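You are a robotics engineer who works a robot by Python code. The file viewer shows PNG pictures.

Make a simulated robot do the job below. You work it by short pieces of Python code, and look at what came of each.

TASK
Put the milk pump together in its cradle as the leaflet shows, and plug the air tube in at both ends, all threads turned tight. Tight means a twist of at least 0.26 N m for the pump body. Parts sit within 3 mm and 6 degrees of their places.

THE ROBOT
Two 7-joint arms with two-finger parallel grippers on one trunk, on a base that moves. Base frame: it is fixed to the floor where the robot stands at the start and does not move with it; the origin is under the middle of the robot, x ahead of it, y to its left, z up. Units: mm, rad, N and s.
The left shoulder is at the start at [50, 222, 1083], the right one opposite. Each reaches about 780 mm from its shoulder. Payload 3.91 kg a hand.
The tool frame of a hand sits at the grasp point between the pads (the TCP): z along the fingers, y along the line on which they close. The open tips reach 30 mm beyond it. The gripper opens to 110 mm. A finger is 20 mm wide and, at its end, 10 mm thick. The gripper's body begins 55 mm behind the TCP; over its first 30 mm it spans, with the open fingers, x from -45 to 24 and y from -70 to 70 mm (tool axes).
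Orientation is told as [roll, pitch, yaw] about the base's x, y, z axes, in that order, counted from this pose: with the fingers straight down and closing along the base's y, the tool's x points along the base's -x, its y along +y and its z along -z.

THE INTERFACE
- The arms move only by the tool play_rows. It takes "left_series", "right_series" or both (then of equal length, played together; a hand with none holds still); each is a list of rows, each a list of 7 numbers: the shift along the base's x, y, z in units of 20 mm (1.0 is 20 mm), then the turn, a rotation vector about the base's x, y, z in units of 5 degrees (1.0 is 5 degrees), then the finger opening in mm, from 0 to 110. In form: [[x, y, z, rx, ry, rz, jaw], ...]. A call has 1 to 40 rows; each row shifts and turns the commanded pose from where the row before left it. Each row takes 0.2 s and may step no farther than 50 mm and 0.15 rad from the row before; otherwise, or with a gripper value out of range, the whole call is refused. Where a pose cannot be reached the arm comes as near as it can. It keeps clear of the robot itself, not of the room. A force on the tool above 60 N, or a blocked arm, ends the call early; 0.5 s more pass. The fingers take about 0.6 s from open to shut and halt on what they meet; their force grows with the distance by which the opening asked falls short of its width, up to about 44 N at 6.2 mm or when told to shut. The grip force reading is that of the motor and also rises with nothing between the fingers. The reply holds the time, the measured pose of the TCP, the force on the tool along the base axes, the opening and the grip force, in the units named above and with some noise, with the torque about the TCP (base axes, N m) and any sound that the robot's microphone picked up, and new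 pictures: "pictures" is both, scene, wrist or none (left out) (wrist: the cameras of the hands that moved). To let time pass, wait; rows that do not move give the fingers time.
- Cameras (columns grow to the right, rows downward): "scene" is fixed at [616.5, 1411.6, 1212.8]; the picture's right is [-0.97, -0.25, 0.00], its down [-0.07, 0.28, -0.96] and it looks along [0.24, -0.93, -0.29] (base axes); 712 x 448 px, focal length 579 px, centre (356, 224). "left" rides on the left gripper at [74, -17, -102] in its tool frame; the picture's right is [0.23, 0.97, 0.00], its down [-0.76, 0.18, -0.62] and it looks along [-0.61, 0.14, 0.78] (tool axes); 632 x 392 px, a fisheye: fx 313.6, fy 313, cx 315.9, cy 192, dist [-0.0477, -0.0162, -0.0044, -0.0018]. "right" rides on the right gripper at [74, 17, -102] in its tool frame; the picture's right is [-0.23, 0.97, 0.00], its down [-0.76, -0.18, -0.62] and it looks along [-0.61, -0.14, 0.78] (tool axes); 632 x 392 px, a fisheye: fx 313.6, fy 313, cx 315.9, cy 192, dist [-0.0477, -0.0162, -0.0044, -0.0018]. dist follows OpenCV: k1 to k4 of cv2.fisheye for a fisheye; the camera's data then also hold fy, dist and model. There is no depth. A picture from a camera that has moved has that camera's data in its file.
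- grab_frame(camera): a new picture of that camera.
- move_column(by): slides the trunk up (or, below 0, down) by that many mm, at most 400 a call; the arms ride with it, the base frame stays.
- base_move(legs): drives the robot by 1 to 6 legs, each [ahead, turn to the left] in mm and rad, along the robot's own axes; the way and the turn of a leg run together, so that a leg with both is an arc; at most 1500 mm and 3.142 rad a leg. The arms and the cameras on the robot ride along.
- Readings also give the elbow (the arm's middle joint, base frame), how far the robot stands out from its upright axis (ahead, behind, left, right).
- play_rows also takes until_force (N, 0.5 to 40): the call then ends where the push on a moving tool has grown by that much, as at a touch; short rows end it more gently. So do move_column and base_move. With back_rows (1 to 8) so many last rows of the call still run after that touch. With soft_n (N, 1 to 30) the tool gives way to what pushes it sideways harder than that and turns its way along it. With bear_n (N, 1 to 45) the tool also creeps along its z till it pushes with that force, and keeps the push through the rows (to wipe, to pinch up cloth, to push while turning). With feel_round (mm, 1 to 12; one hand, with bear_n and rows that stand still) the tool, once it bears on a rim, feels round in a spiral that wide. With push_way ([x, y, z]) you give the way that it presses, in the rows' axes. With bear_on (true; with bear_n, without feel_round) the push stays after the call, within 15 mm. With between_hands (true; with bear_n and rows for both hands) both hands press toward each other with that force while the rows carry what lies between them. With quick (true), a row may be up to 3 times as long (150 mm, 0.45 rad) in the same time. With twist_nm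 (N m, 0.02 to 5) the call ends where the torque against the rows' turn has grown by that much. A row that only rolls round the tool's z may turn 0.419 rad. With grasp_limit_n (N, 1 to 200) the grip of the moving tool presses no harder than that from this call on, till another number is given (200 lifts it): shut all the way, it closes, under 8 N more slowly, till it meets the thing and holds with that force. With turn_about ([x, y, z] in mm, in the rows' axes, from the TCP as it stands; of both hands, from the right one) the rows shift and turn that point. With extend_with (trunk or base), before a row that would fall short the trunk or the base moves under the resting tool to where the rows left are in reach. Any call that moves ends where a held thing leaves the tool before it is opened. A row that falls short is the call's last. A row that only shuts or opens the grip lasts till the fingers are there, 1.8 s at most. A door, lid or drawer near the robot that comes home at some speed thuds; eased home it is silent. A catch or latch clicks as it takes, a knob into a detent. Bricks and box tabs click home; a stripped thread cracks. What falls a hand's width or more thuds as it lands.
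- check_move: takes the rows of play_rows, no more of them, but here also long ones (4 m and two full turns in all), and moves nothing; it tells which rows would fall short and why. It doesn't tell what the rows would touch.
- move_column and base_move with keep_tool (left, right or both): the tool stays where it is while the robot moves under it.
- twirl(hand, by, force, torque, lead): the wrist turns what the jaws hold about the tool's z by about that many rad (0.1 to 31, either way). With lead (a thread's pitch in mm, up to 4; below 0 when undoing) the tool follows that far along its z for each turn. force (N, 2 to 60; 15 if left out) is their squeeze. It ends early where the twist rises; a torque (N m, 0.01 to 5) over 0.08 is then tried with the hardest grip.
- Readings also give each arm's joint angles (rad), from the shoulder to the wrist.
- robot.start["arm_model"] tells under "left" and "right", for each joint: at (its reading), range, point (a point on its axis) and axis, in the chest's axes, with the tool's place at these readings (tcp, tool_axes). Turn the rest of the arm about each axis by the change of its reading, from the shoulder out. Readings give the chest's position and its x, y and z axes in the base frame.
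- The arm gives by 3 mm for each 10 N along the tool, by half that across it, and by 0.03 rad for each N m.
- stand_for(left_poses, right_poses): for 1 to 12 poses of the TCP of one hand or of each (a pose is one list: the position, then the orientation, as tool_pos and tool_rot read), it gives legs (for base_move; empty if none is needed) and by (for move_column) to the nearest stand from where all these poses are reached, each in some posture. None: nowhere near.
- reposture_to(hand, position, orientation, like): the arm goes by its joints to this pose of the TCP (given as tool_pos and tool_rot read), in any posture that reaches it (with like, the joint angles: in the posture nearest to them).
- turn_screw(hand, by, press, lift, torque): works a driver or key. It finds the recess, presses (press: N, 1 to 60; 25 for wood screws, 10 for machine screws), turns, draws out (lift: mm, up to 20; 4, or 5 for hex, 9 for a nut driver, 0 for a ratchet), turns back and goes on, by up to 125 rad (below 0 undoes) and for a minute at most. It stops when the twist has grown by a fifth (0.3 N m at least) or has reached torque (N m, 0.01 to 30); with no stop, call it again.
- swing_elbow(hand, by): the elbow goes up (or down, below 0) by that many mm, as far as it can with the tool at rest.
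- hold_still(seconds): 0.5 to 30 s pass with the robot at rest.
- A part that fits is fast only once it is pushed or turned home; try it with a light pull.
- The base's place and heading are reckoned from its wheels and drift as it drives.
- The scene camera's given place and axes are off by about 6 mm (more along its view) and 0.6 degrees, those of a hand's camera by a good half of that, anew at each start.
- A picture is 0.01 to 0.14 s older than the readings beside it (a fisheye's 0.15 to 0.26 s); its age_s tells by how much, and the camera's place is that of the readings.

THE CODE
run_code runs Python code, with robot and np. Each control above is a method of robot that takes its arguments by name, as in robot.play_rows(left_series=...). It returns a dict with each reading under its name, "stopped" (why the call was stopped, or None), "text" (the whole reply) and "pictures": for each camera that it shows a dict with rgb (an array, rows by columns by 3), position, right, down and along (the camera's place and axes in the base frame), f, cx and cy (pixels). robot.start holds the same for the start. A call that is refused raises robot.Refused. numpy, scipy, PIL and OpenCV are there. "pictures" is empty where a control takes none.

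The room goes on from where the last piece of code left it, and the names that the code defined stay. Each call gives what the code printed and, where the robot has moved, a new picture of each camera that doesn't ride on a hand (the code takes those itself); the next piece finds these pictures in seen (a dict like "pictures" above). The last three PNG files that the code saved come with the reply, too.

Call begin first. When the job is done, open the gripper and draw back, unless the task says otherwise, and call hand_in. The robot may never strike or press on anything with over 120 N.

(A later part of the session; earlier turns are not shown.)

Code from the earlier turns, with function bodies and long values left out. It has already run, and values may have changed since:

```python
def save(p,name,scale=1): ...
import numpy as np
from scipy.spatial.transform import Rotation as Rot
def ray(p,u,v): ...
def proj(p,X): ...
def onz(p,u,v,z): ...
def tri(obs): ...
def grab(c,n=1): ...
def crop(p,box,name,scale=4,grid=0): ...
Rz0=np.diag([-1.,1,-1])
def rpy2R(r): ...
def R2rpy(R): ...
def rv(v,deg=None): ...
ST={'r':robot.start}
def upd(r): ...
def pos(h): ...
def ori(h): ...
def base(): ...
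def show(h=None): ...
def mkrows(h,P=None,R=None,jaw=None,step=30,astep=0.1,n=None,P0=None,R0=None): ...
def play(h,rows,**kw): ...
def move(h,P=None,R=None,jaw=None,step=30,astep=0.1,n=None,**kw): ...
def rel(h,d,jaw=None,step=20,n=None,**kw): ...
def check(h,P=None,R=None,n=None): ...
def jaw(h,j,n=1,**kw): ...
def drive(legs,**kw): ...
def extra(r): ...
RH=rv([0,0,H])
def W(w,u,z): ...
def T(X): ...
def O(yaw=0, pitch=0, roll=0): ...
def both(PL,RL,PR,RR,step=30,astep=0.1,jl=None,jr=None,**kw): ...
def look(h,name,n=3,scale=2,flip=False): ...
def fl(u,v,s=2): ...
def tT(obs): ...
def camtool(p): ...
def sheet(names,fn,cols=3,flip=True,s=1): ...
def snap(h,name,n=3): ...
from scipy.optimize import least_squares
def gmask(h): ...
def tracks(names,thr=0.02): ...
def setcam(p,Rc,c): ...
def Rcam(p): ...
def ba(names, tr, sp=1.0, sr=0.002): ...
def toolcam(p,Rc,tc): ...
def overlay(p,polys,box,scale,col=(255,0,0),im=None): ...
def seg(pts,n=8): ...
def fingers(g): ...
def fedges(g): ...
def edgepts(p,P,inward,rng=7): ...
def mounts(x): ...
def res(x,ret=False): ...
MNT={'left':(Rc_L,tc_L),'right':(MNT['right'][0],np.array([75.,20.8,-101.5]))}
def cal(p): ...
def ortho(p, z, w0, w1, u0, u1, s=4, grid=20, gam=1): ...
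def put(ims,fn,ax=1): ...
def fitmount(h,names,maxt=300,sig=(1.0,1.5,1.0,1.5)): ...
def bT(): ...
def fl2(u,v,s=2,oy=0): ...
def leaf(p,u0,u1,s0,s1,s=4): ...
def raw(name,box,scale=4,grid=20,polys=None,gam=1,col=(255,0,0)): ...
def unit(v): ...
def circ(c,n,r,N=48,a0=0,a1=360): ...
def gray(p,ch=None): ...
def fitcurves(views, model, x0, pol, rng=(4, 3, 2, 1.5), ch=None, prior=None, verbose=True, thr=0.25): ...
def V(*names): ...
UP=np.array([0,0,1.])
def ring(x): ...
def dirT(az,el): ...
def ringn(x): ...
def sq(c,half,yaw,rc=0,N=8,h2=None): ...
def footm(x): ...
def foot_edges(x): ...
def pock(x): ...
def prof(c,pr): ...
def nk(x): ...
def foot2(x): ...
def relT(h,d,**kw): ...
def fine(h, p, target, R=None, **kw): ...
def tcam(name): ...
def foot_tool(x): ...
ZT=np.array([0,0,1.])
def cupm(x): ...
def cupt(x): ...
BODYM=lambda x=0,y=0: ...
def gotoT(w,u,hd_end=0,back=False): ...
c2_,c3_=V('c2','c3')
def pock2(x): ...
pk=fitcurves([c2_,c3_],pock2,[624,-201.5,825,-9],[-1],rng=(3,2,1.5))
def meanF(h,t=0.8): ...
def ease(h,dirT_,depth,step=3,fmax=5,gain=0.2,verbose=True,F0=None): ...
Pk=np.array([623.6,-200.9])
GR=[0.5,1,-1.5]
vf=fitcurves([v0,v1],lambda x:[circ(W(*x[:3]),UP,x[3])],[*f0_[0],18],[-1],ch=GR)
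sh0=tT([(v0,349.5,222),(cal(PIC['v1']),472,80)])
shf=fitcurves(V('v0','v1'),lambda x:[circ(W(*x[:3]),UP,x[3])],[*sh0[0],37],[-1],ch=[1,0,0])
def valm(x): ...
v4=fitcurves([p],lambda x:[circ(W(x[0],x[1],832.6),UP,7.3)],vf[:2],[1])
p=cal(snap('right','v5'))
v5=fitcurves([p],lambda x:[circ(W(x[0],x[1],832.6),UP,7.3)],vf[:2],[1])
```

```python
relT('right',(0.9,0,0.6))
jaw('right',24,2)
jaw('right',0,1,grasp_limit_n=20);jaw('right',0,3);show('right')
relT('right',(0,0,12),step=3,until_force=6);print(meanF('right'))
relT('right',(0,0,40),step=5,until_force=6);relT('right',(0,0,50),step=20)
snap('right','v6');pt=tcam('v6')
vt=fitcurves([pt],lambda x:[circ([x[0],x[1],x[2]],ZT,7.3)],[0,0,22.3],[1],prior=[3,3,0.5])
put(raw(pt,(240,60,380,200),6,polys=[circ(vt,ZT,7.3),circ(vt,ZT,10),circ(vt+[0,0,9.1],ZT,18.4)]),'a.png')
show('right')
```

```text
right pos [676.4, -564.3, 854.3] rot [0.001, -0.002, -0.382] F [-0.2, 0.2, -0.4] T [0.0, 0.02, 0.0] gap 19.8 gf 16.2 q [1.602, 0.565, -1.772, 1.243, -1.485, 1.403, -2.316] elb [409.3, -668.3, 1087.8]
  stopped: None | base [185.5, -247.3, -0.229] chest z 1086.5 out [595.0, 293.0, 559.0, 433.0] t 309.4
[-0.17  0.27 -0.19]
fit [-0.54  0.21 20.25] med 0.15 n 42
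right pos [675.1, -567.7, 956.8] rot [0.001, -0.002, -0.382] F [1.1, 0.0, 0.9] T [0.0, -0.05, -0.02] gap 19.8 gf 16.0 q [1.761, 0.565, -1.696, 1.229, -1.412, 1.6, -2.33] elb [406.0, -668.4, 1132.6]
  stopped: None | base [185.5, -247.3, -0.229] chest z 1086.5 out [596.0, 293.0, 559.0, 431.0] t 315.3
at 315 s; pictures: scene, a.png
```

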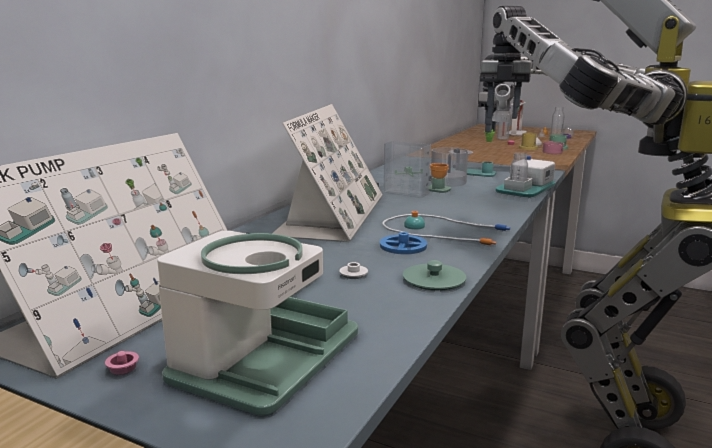

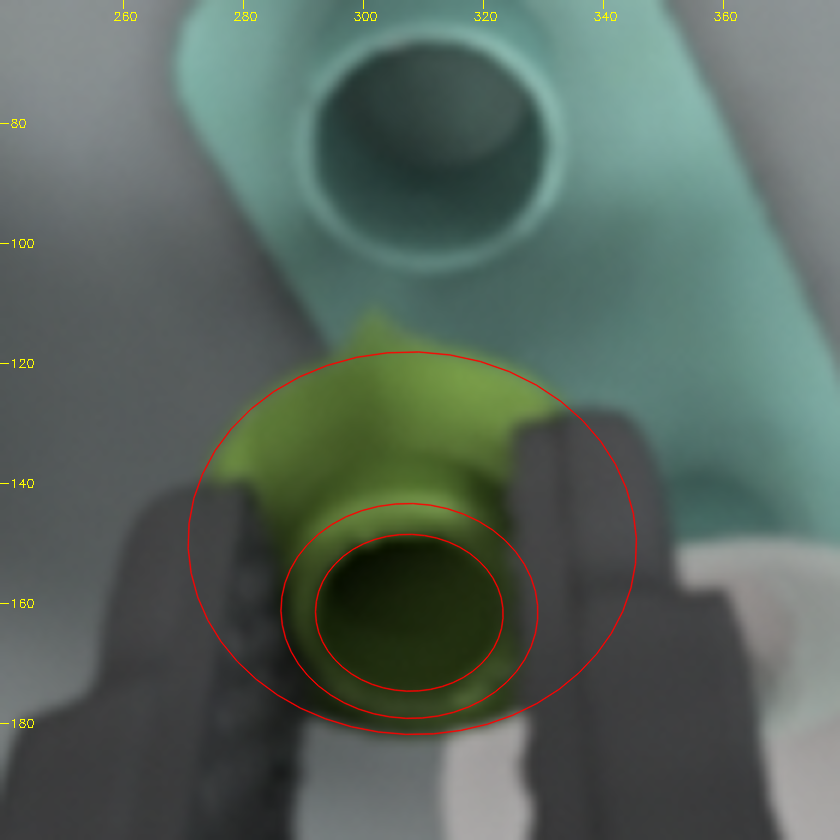

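```python
relT('right',(0,0,45))
move('right',W(622.5,-200.9,1000),O(-9,0))
move('right',W(622.5,-200.9,978),O(-9,0));p=cal(snap('right','v7'));print(T(p['tp2']))
def pock3(x): 
    c=np.array([x[0],x[1],826]);Rr=rv([0,0,np.radians(x[2])]);L=lambda a,b:(np.linspace(a,b,10)@Rr.T+c)@RH.T
    return [np.vstack([L((15,31,0),(-29,31,0)),L((-31,29,0),(-31,-29,0)),L((-29,-31,0),(15,-31,0))])]
pk2=fitcurves([p],pock3,[pk[0],pk[1],pk[3]],[-1],rng=(2.5,2,1.5))
put(raw(p,(240,20,380,180),6,polys=pock3(pk2)+prof(Pk,[(899.5,17.5),(899.5,15),(872,24.8)])),'a.png')
```

```text
[ 620.85 -202.2   978.78]
fit [ 622.27 -201.32   -8.8 ] med 0.19 n 28
at 320 s; pictures: scene, a.png
```

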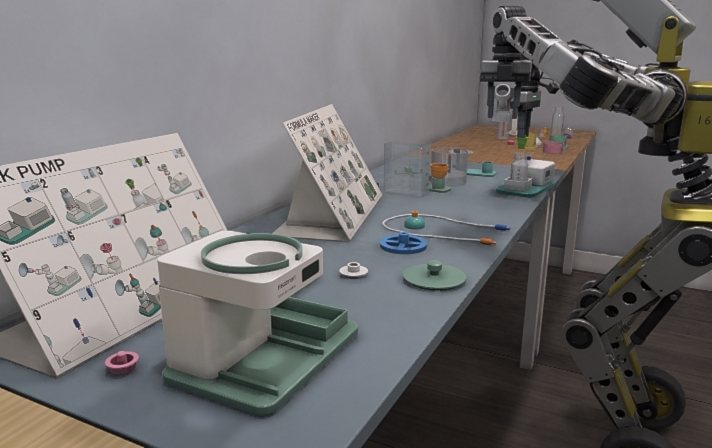

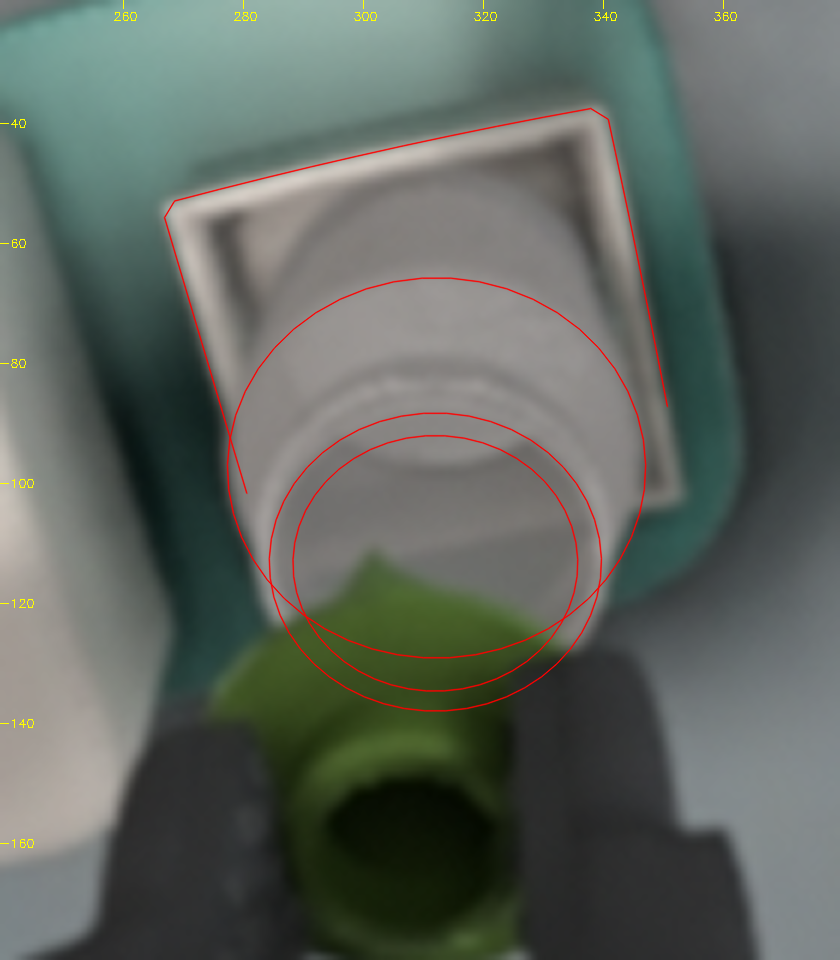

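```python
relT('right',(1.3,0.9,-10))
relT('right',(0,0,-22),step=3,until_force=3);print(T(pos('right')),meanF('right'))
p=cal(snap('right','v8'));print(T(p['tp2']))
im1=raw(p,(240,20,380,190),5,polys=pock3(pk2)+prof(Pk,[(899.5,17.5),(899.5,15),(872,24.8)]))
ease('right',(0,0,-1),18,1.5,2.5)
p=cal(snap('right','v9'));print(T(p['tp2']))
put([im1,raw(p,(240,20,380,190),5,polys=pock3(pk2)+prof(Pk,[(899.5,17.5),(899.5,15),(872,24.8)]))],'a.png')
```

```text
[ 621.82 -202.22  945.1 ] [ 0.07 -0.08  0.14]
[ 621.38 -201.88  944.66]
1.5 [ 621.52 -200.85  943.2 ] F [-0.34  0.24  0.08] Tq [-0.01  0.04  0.01] []
3.0 [ 621.38 -200.68  941.9 ] F [0.02 0.06 0.2 ] Tq [0.02 0.01 0.01] []
4.5 [ 621.82 -202.22  940.8 ] F [-0.13  0.16 -0.06] Tq [-0.01  0.02 -0.03] []
6.0 [ 622.97 -201.87  939.1 ] F [-0.01  0.25  0.05] Tq [-0.02  0.02 -0.03] []
7.5 [ 622.7  -202.03  937.  ] F [-0.57 -0.13 -0.46] Tq [-0.03 -0.04  0.03] []
9.0 [ 622.02 -201.26  936.3 ] F [ 0.16 -0.08  0.41] Tq [-0.02  0.04  0.03] []
10.5 [ 621.68 -201.12  933.3 ] F [-0.32  0.07  0.17] Tq [-0.02 -0.01  0.06] []
12.0 [ 620.84 -202.43  933.8 ] F [0.19 0.42 2.36] Tq [ 0.    0.   -0.01] []
13.5 [ 621.01 -202.29  933.7 ] F [0.38 0.21 4.9 ] Tq [ 0.04 -0.02 -0.01] []
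[ 620.71 -202.17  932.97]
at 337 s; pictures: scene, a.png
```

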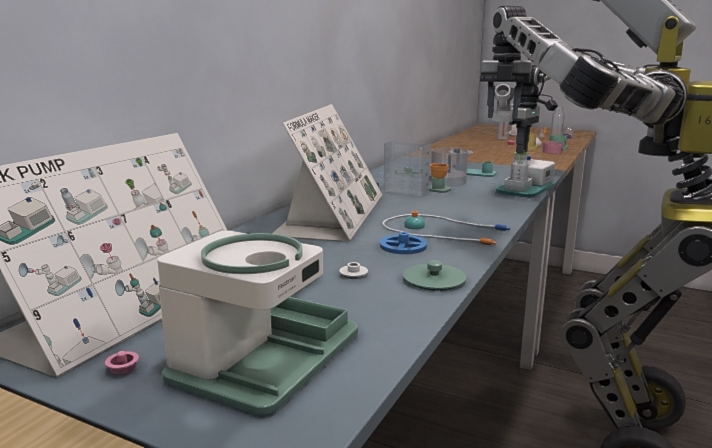

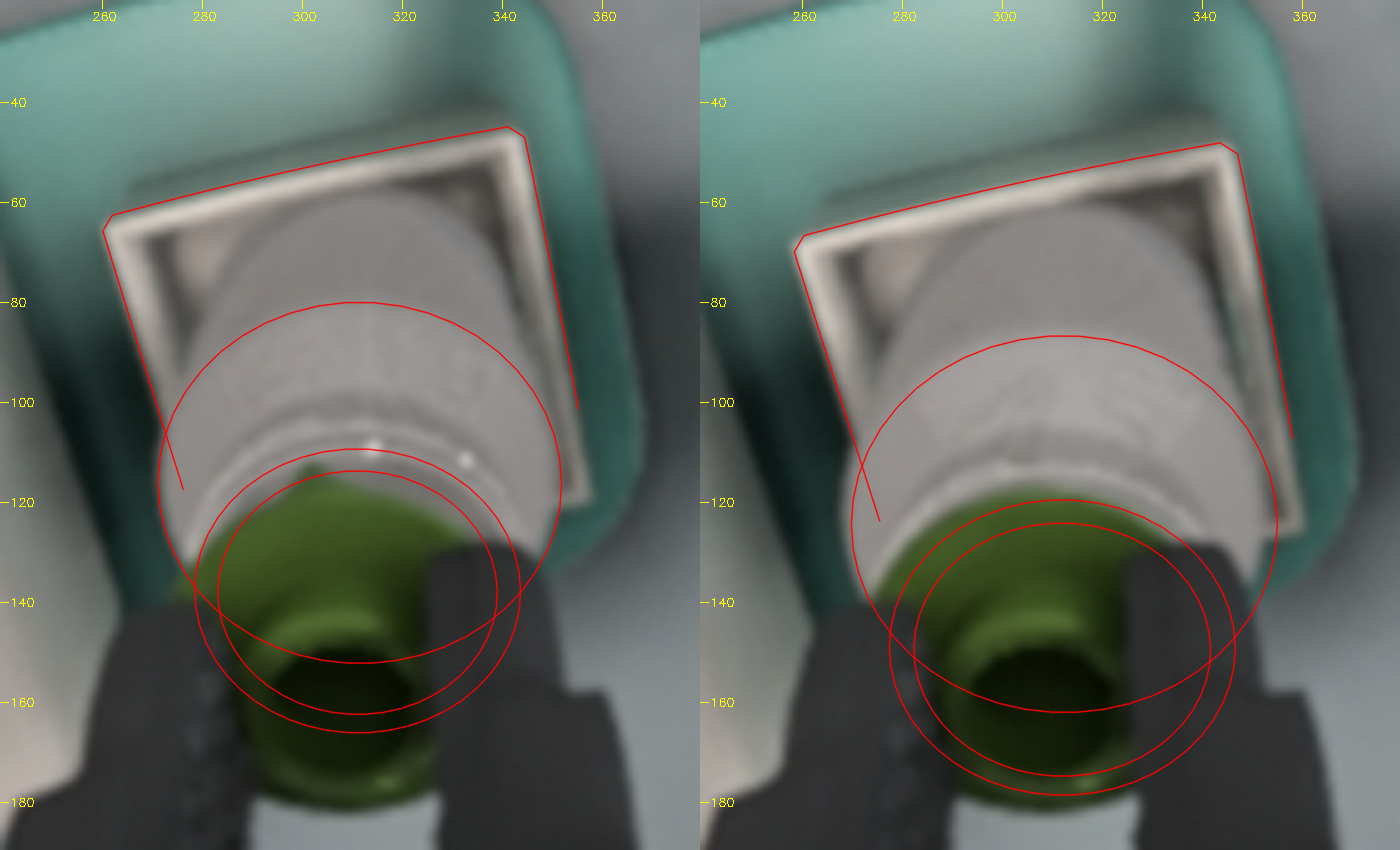

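```python
ease('right',(0,0,-1),4,1,9)
relT('right',(0,0,4));print(meanF('right'))
jaw('right',30,3)
relT('right',(0,0,35),step=6);jaw('right',90,2)
p=cal(snap('right','v10'));print(T(p['tp2']))
relT('right',(-40,-75,-10));p2=cal(snap('right','v11'))
vf2=fitcurves([p,p2],lambda x:[circ(W(*x[:3]),UP,18.4)],[622,-202,902],[-1],ch=GR)
vk2=fitcurves([p,p2],lambda x:[circ(W(*x[:3]),UP,7.3)],[622,-202,911.5],[1])
put([raw(p,(240,20,380,190),5,polys=ring([*vf2,18.4])+ring([*vk2,7.3])),raw(p2,(380,70,520,240),5,polys=ring([*vf2,18.4])+ring([*vk2,7.3]))],'a.png')
```

```text
1 [ 621.01 -202.29  933.6 ] F [-0.07  0.05  7.17] Tq [-0.   -0.03 -0.02] []
2 [ 621.19 -202.15  933.6 ] F [-0.42 -0.21 11.34] Tq [-0.11  0.01 -0.01] []
[-0.53 -0.01  2.75]
[ 621.87 -202.06  967.13]
fit [ 624.31 -200.37  900.69] med 0.42 n 75
fit [ 624.8  -200.55  908.86] med 0.26 n 66
at 347 s; pictures: scene, a.png
```

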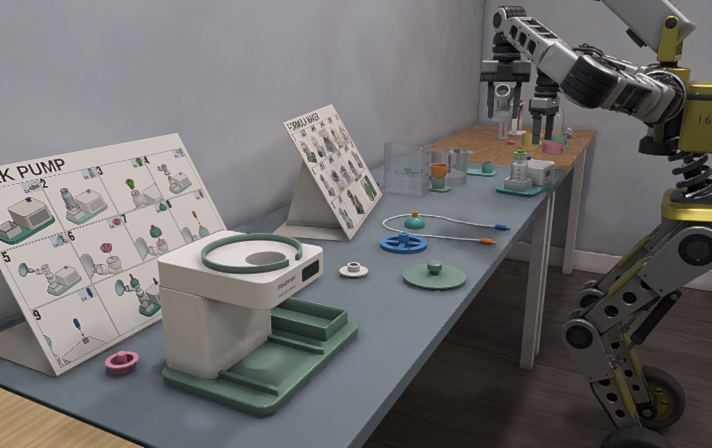

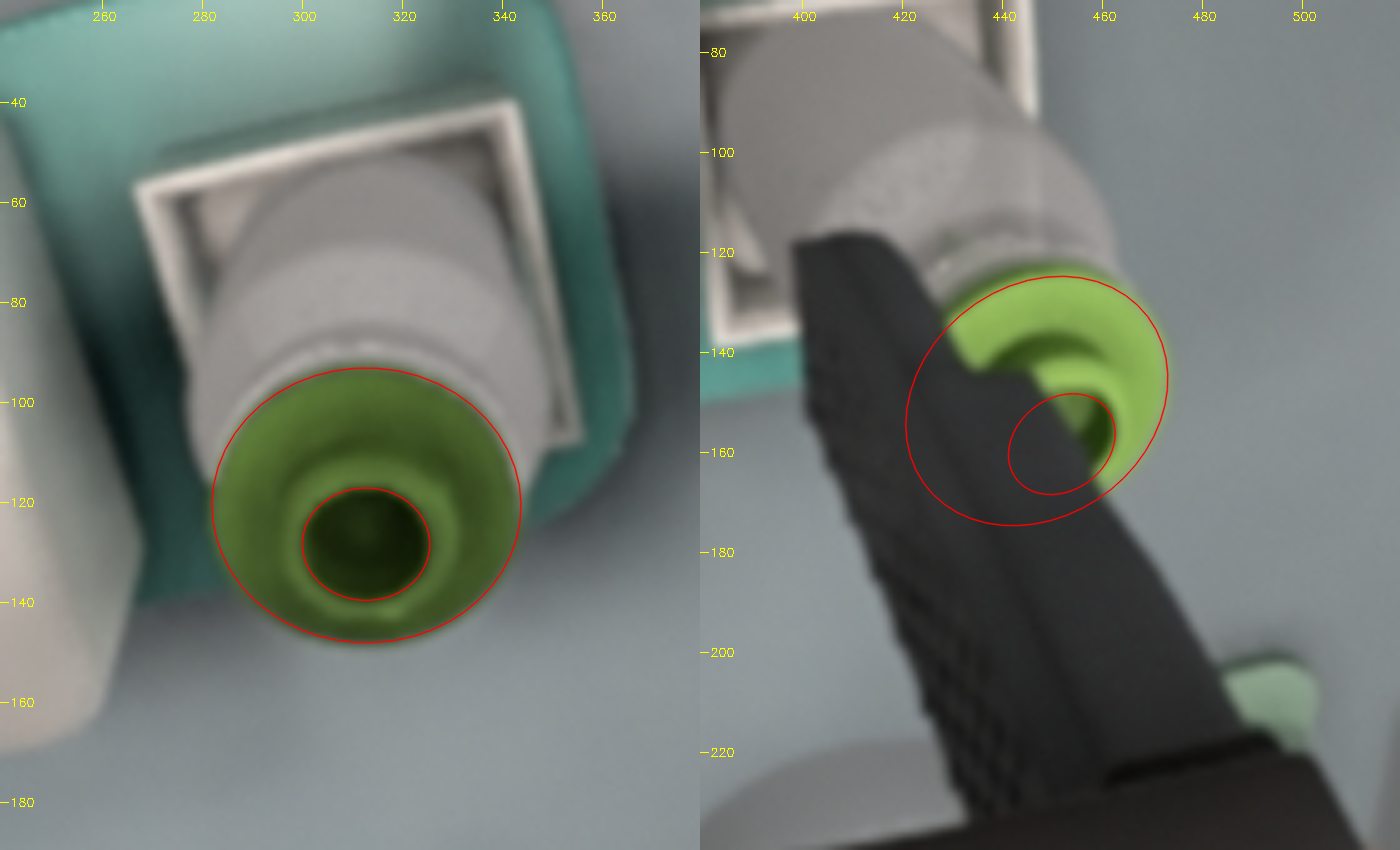

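```python
def OA(az,pitch,yaw=0): return RH@rv([0,0,np.radians(az)])@rv([0,-np.radians(pitch),0])@rv([0,0,np.radians(yaw)])@Rz0
Pn=np.array([623.3,-201.0])
move('right',W(560,-330,990),O(0,10),jaw=110)
r=check('right',W(535,-315,935),OA(50,45))
if 'every row' in r['text']: move('right',W(535,-315,935),OA(50,45))
show('right')
check('left',W(620,-100,1020),O(170,0))
move('left',W(620,-100,1020),O(170,0))
check('left',W(*Pn,975),O(170,0))
move('left',W(*Pn,1010),O(170,0));move('left',W(*Pn,975),O(170,0),until_force=4);show('left')
snap('right','e0');snap('left','e1')
put(raw('e0',(200,60,440,260),4),'a.png')
put(raw(tcam('e1'),(200,20,460,260),4,polys=BODYM()),'b.png')
```

```text
right hand would fall short: row 4, 5, 6, 7, 8 (row 4: joint 4 at its end (1 is at the shoulder); short by 7.0 mm and 0.105 rad; the last pose is in reach with the trunk moved by 150.0 mm; with extend_with the robot looks for a place from which the rows are in reach)
right pos [479.1, -440.2, 990.9] rot [-0.005, -0.174, -0.206] F [0.5, 0.7, -0.5] T [0.04, 0.03, -0.03] gap 110.1 gf 0.1 q [1.969, 0.759, -1.611, 2.283, -1.374, 1.552, -1.639] elb [351.4, -704.4, 1173.4]
  stopped: None | base [185.5, -247.3, -0.227] chest z 1085.4 out [423.0, 293.0, 559.0, 472.0] t 348.4
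every row is in reach
every row is in reach
left pos [567.2, -328.6, 976.2] rot [0.001, -0.007, 2.755] F [0.5, 0.0, -0.4] T [0.0, -0.02, 0.0] gap 45.1 gf 33.9 q [1.885, 0.279, -1.672, 1.717, -1.267, 1.517, 1.25] elb [569.3, -39.2, 1176.4]
  stopped: None | base [185.5, -247.3, -0.229] chest z 1088.3 out [493.0, 293.0, 339.0, 472.0] t 355.1
at 356 s; pictures: scene, a.png, b.png
```

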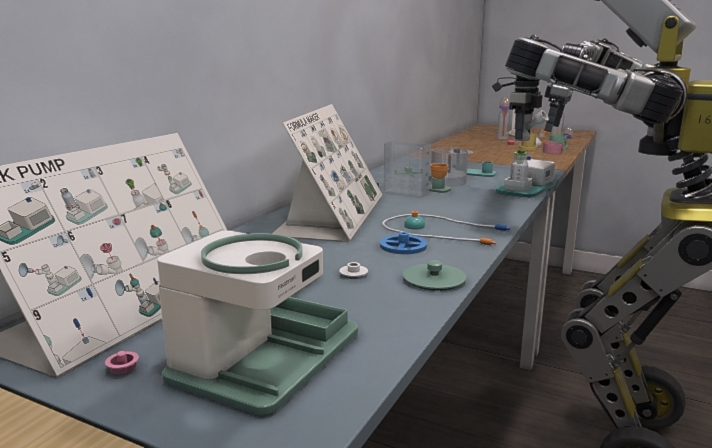

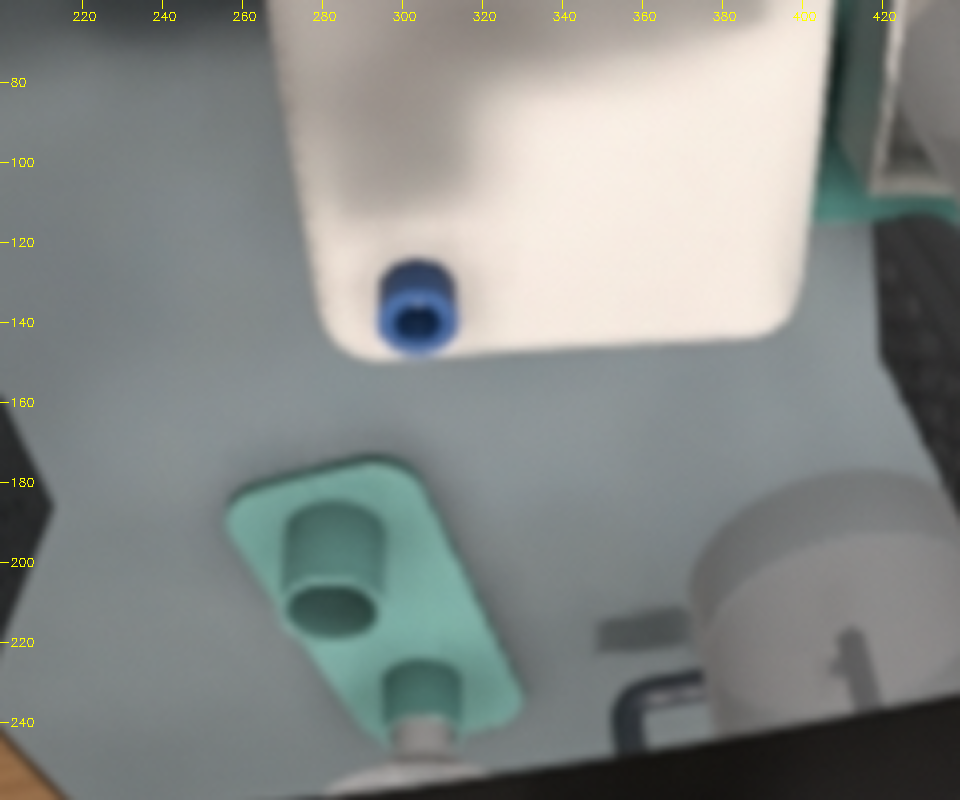

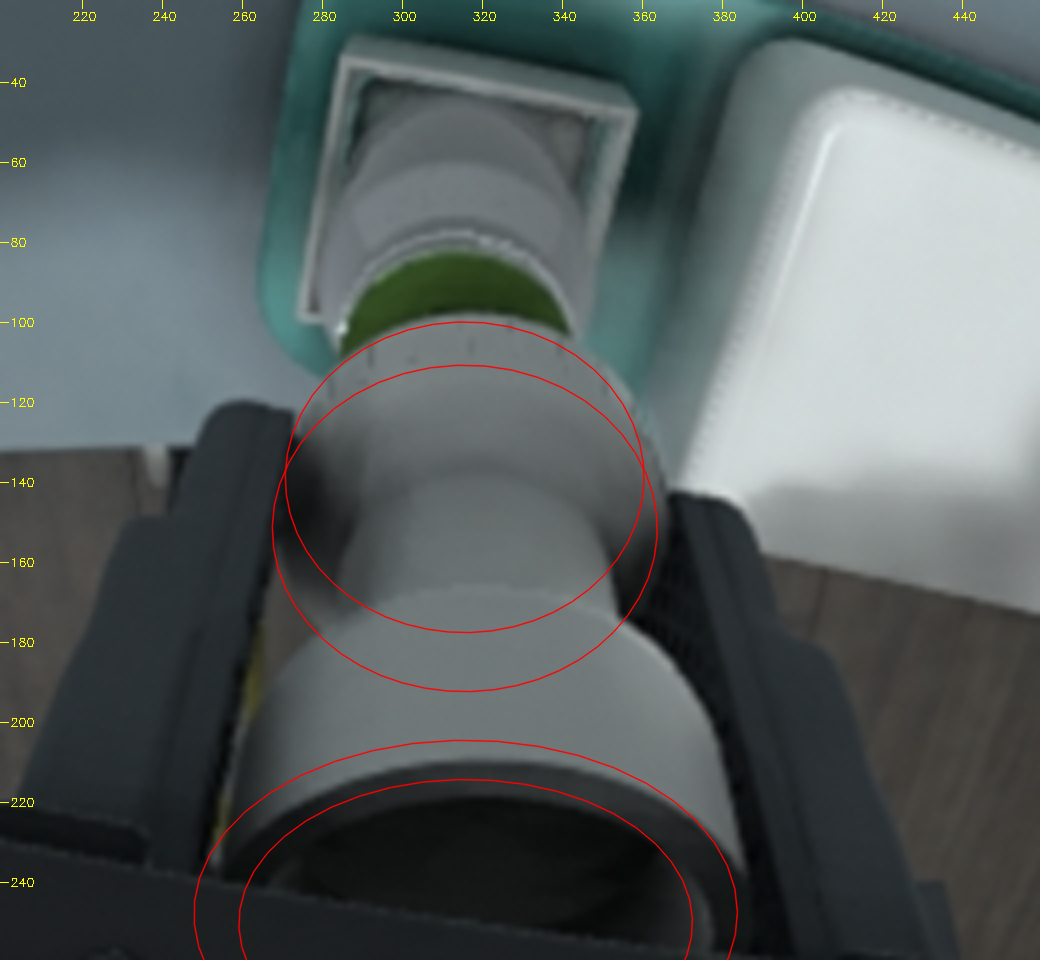

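```python
move('right',W(600,-430,990),O(0,10))
def ok(h,P,R,q=True):
    rows=mkrows(h,P,R,None,50,0.15)
    if len(rows)>40: rows=mkrows(h,P,R,None,n=40)
    t=robot.check_move(**{h+'_series':rows})['text']
    if 'every row is in reach' in t: return True
    if not q: print(t)
    return False
def go(h,P,R=None,**kw):
    if not ok(h,W(*P),R,False): raise RuntimeError('not reachable')
    r=move(h,W(*P),R,**kw)
    if r['stopped']: raise RuntimeError(r['stopped'])
    return r
for az in [60,75,90]:
    for pt_ in [35,45]:
        for D in [150,190]:
            P=np.r_[Pn-D*np.array([np.cos(np.radians(az)),np.sin(np.radians(az))]),945]
            print(az,pt_,D,ok('right',W(*P),OA(az,pt_)))
```

```text
60 35 150 False
60 35 190 False
60 45 150 False
60 45 190 False
75 35 150 False
75 35 190 False
75 45 150 False
75 45 190 False
90 35 150 False
90 35 190 False
90 45 150 False
90 45 190 False
at 358 s; pictures: scene
```

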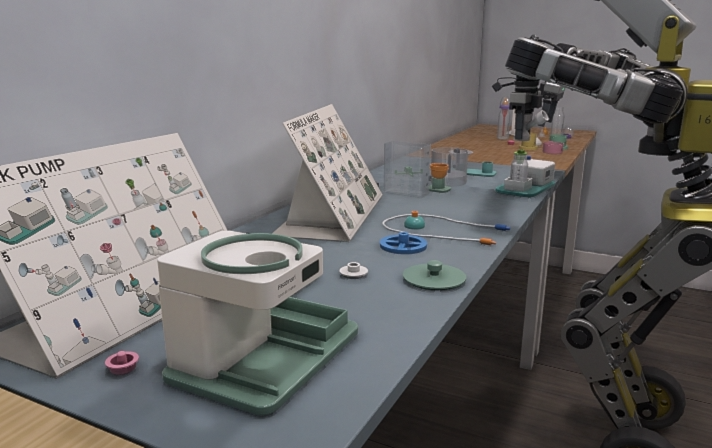

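```python
AM=robot.start['arm_model']
def chest():
    return np.array(ST['r']['chest position'],float),np.array(ST['r']['chest axes'],float).T
def fk(h,q,ch=None,pts=False):
    m=AM[h];R=np.eye(3);t=np.zeros(3);P=[]
    for a,p,q0,qq in zip(m['axis'],m['point'],m['at'],q):
        p=np.array(p);P.append(R@p+t)
        Rj=rv(unit(a)*(qq-q0));t=R@(p-Rj@p)+t;R=R@Rj
    c,C=chest() if ch is None else ch
    pos_=C@(R@np.array(m['tcp'])+t)+c;Rt=C@R@np.array(m['tool_axes']).T
    if pts: return pos_,Rt,np.array(P)@C.T+c
    return pos_,Rt
def Q(h): return np.array(ST['r'][h+'_joint angles'])
for h in ['left','right']:
    a,b_,P=fk(h,Q(h),pts=True);print(a,pos(h),Rot.from_matrix(b_@ori(h).T).as_rotvec(),P[3],ST['r'][h+'_elbow'])
def ik(h,P,R,q0=None,ch=None,wq=1.0):
    q0=Q(h) if q0 is None else np.array(q0,float);rg=np.array(AM[h]['range'])
    def res(q):
        p,Rt=fk(h,q,ch);return np.r_[p-P,300*Rot.from_matrix(Rt@R.T).as_rotvec(),wq*(q-q0)]
    s=least_squares(res,np.clip(q0,rg[:,0]+.06,rg[:,1]-.06),bounds=(rg[:,0]+.05,rg[:,1]-.05),max_nfev=60)
    return s.x,np.linalg.norm(s.fun[:6])
def flipq(q):
    q=np.array(q,float);q[4]+=np.pi if q[4]<0 else -np.pi;q[5]*=-1;q[6]+=np.pi if q[6]<0 else -np.pi;return q
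print(Q('right'))
for az in [60,75,90]:
    P=np.r_[Pn-170*np.array([np.cos(np.radians(az)),np.sin(np.radians(az))]),945]
    ok('right',W(*P),OA(az,45),False)
    for q0 in [Q('right'),flipq(Q('right'))]:
        q,e=ik('right',W(*P),OA(az,45),q0);print(az,q,round(e,1),T(fk('right',q,pts=True)[2][3]))
```

```text
[ 567.14 -327.19  976.68] [ 567.4 -328.4  976.5] [-0. -0. -0.] [ 568.48  -38.82 1176.46] [569.3, -39.2, 1176.4]
[ 497.97 -545.75  990.61] [ 499.6 -544.7  991.3] [ 0.  0. -0.] [ 273.76 -752.41 1140.43] [273.8, -750.8, 1140.1]
[ 1.92  1.08 -1.62  2.2  -1.45  1.6  -2.04]
right hand would fall short: row 5, 6, 7, 8 (row 5: joint 4 at its end (1 is at the shoulder); short by 8.0 mm and 0.07 rad; the last pose is in reach with the trunk moved by 100.0 mm; with extend_with the robot looks for a place from which the rows are in reach)
60 [ 2.37  1.15 -2.52  2.46 -1.63  0.46 -2.95] 38.5 [ 380.48 -691.04 1172.85]
60 [ 1.32  1.4  -1.35  2.46  1.6  -0.82 -0.05] 31.3 [ 345.91 -713.85 1075.33]
right hand would fall short: row 8, 9, 10 (row 8: joint 7 at its end (1 is at the shoulder); short by 4.0 mm and 0.14 rad; another posture of the arm reaches the last pose; with extend_with the robot looks for a place from which the rows are in reach)
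75 [ 2.32  1.06 -2.52  2.46 -1.78  0.38 -2.95] 66.7 [ 401.62 -678.94 1182.  ]
75 [ 1.58  1.37 -1.62  2.31  1.92 -0.83 -0.54] 0.0 [ 354.41 -712.08 1088.42]
right hand would fall short: row 7, 8, 9, 10, 11, 12 (row 7: joint 7 at its end (1 is at the shoulder); short by 3.0 mm and 0.07 rad; another posture of the arm reaches the last pose; with extend_with the robot looks for a place from which the rows are in reach)
90 [ 2.23  0.88 -2.52  2.36 -1.93  0.23 -2.95] 125.9 [ 443.32 -648.19 1196.29]
90 [ 1.39  1.19 -1.39  1.99  2.12 -1.08 -0.93] 0.0 [ 404.56 -693.51 1068.71]
at 358 s; pictures: scene
```

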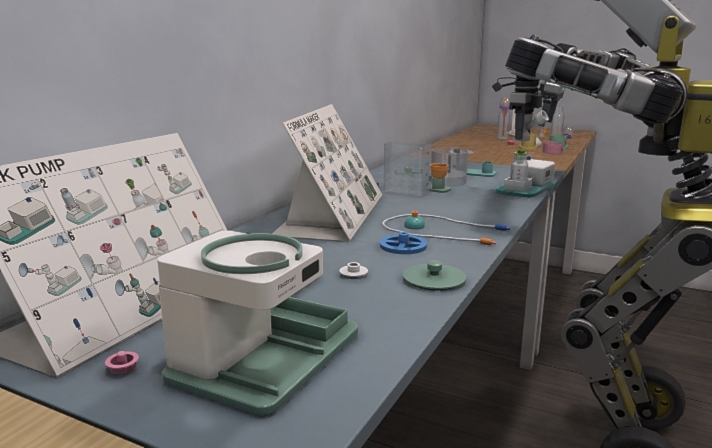

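```python
e0,e1=V('e0','e1')
p=cal(snap('right','e2'))
put([raw(q,(0,0,632,270),2) for q in (c2_,c3_,p)],'a.png',0)
print(proj(c3_,W(655,-320,875)),proj(p,W(655,-320,875)))
```

```text
[147.97 233.43] [448.66 103.63]
at 358 s; pictures: scene, a.png
```

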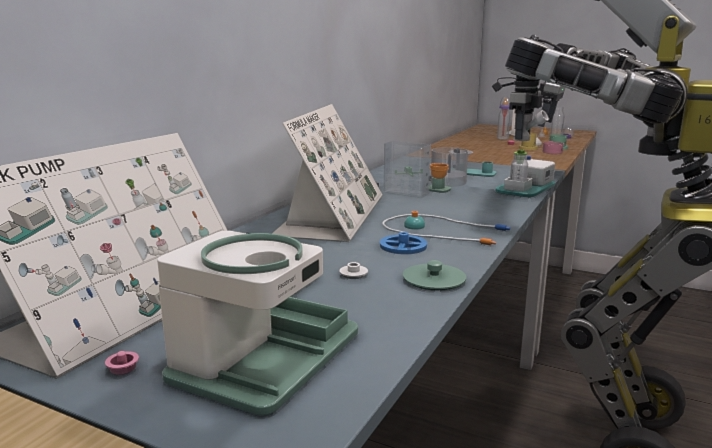

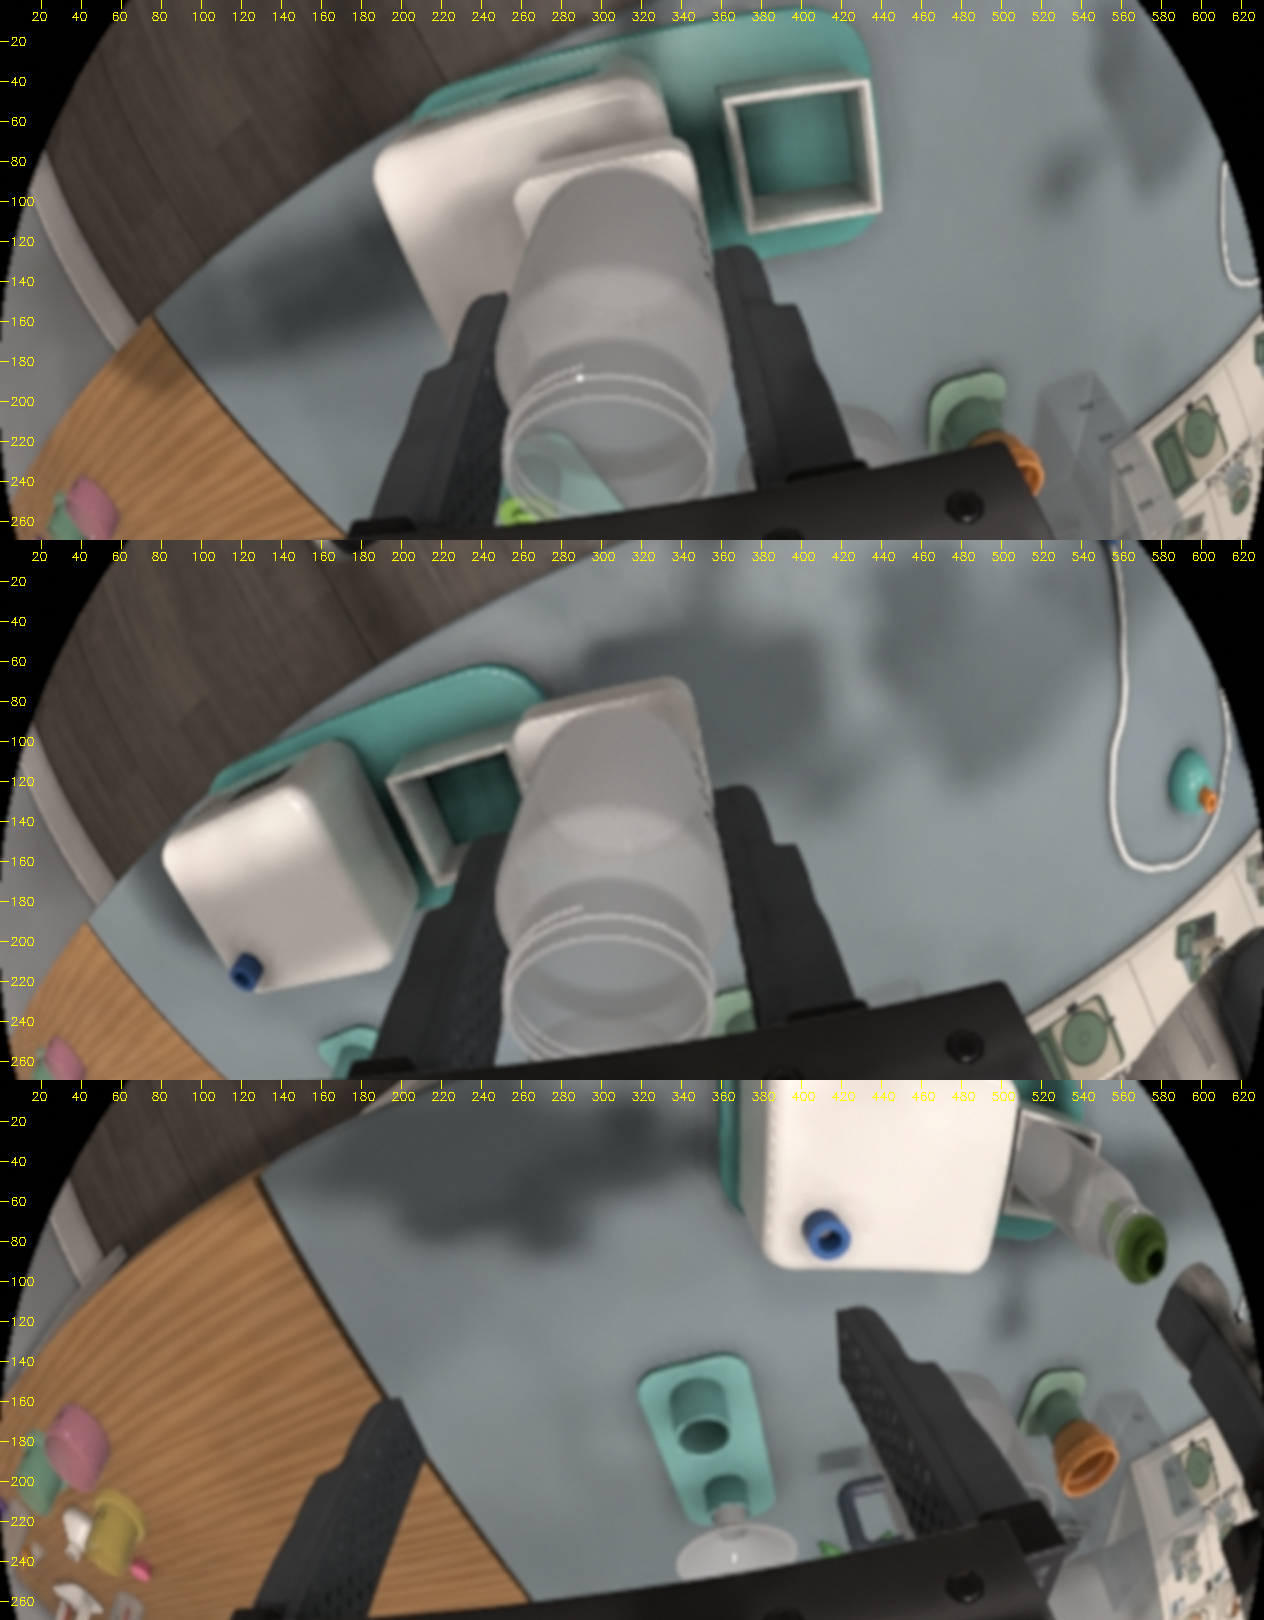

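```python
e2=p
print(tT([(e0,304,139.5),(e2,413.5,79.5),(c3_,120,218)]))
print('socket base',tT([(e0,304,132),(e2,411.5,74)]))
put([ortho(q,856,530,690,-380,-220,3.5,10) for q in (e0,e2,c3_)],'a.png')
```

```text
(array([ 630.35, -348.23,  868.55]), [0.72, 1.33, 1.36])
socket base (array([ 631.82, -347.39,  857.46]), [0.83, 0.83])
at 358 s; pictures: a.png
```

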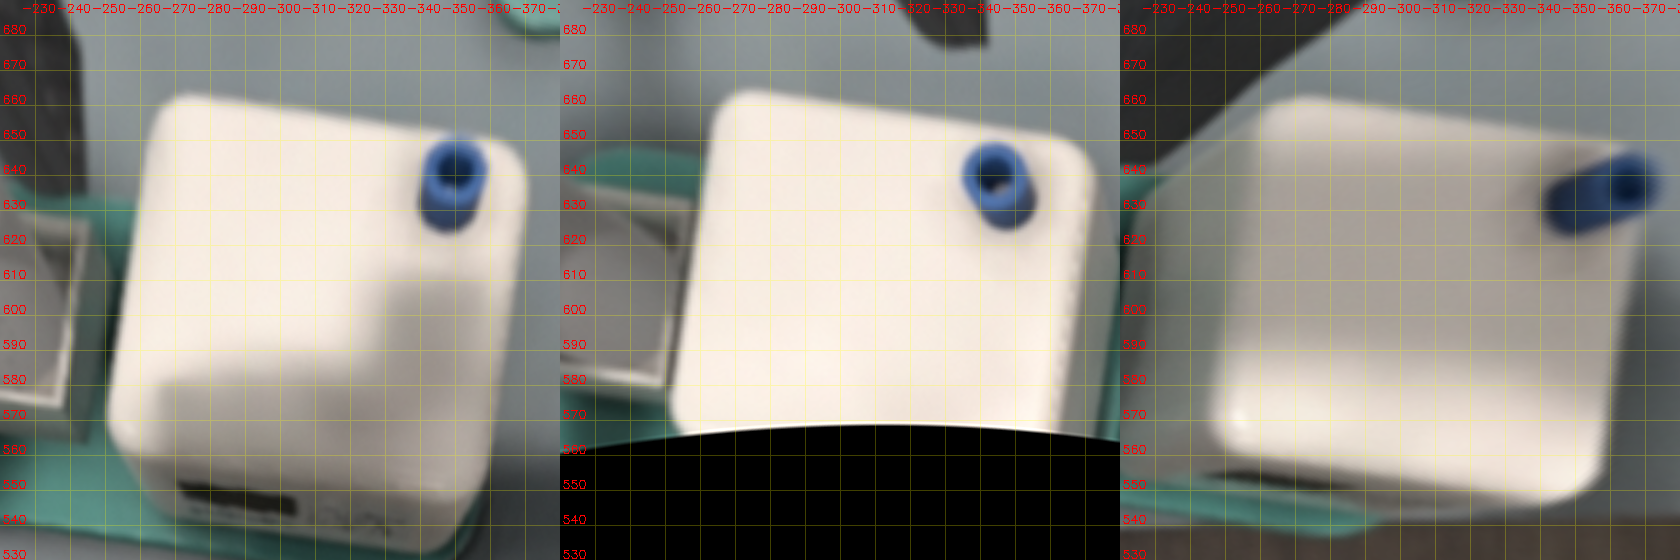

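```python
go('right',(620,-600,1060),O(-10,20))
def simpath(h,q1,n=9):
    q0=Q(h)
    for t in np.linspace(0,1,n):
        p,R,P=fk(h,q0+(q1-q0)*t,pts=True)
        print(round(t,2),'tip',T(p+30*R[:,2]).round(),'cam',T(p+R@MNT[h][1]).round(),'wrist',T(P[5]).round(),'elb',T(P[3]).round())
tp=W(640,-560,1060);tR=OA(60,45)
q1,e=ik('right',tp,tR,flipq(Q('right')));print(Q('right'),q1,e);simpath('right',q1)
```

```text
[ 1.98  1.46 -1.48  1.96 -1.5   1.71 -2.47] [ 1.87  1.54 -1.52  1.77  2.21 -1.34 -0.78] 0.01025353687020175
0.0 tip [ 629. -599. 1031.] cam [ 517. -565. 1132.] wrist [ 555. -600. 1238.] elb [ 324. -718. 1111.]
0.12 tip [ 643. -487. 1071.] cam [ 527. -515. 1170.] wrist [ 558. -609. 1233.] elb [ 322. -718. 1109.]
0.25 tip [ 654. -429. 1167.] cam [ 543. -503. 1244.] wrist [ 562. -619. 1228.] elb [ 319. -718. 1107.]
0.38 tip [ 685. -449. 1266.] cam [ 576. -549. 1311.] wrist [ 564. -628. 1223.] elb [ 317. -719. 1106.]
0.5 tip [ 734. -527. 1308.] cam [ 622. -633. 1322.] wrist [ 567. -638. 1218.] elb [ 314. -719. 1104.]
0.62 tip [ 778. -607. 1267.] cam [ 658. -704. 1265.] wrist [ 569. -647. 1212.] elb [ 312. -720. 1102.]
0.75 tip [ 787. -637. 1169.] cam [ 660. -726. 1172.] wrist [ 571. -657. 1206.] elb [ 309. -720. 1101.]
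0.88 tip [ 742. -605. 1075.] cam [ 621. -699. 1098.] wrist [ 572. -667. 1200.] elb [ 307. -720. 1099.]
1.0 tip [ 651. -542. 1039.] cam [ 558. -659. 1078.] wrist [ 573. -676. 1194.] elb [ 304. -721. 1098.]
at 360 s; pictures: scene
```

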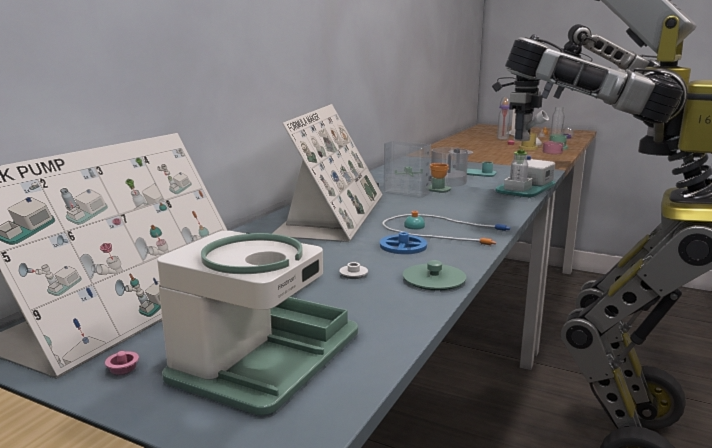

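```python
def repo(h,P,R,q):
    try:
        r=upd(robot.reposture_to(hand=h,position=[float(x) for x in P],orientation=[float(x) for x in R2rpy(R)],like=[float(x) for x in q]));extra(r);return r
    except robot.Refused as e:
        print('refused',e);return None
r=repo('right',tp,tR,q1);show('right')
```

```text
right pos [508.5, -680.5, 1059.6] rot [-0.002, -0.784, 0.838] F [0.6, -0.4, -1.1] T [0.01, 0.01, 0.0] gap 110.1 gf 0.0 q [1.452, 1.539, -1.107, 1.778, 2.192, -1.344, -0.777] elb [146.0, -769.6, 1095.1]
  stopped: None | base [185.5, -247.3, -0.227] chest z 1091.6 out [493.0, 293.0, 339.0, 573.0] t 365.2
at 365 s; pictures: scene
```

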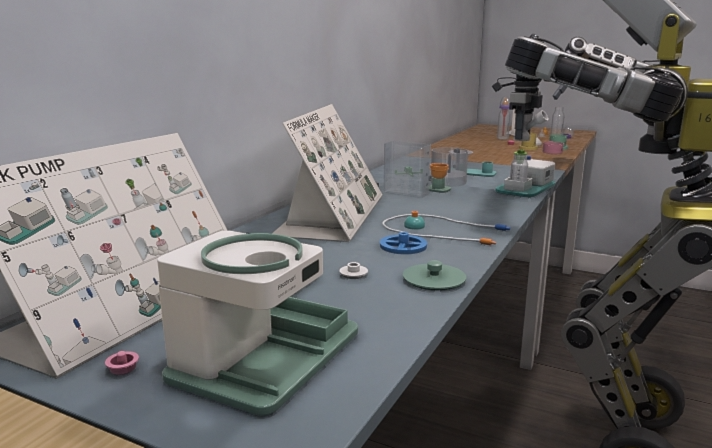

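```python
go('right',(605,-420,1000),OA(81,50),jaw=80)
go('right',(603,-335,950),OA(81,55),until_force=5)
show();e3=cal(snap('right','e3',5));e4=cal(snap('left','e4'))
def toolpolys(p,polys): return [P@p['tR2'].T+p['tp2'] for P in polys]
put(raw(e3,(230,110,400,270),6,polys=toolpolys(e4,BODYM())+prof(Pn,[(902.5,18.4),(911.5,10),(872,24.8)])),'a.png')
put(raw(e3,(230,110,400,270),6),'b.png')
```

```text
left pos [567.4, -328.6, 976.5] rot [0.001, -0.007, 2.755] F [-0.2, -0.4, -0.6] T [-0.01, -0.01, -0.03] gap 45.1 gf 33.8 q [1.89, 0.279, -1.67, 1.716, -1.262, 1.518, 1.248] elb [568.7, -37.3, 1176.8]
right pos [521.3, -453.4, 950.0] rot [-0.001, -0.958, 1.212] F [-0.1, -0.2, 0.4] T [0.04, -0.01, 0.05] gap 79.5 gf 0.0 q [1.21, 1.243, -1.26, 2.171, 2.056, -0.815, -0.761] elb [231.6, -768.5, 1050.1]
  stopped: None | base [185.5, -247.3, -0.227] chest z 1086.2 out [493.0, 293.0, 339.0, 564.0] t 371.3
at 373 s; pictures: scene, a.png, b.png
```

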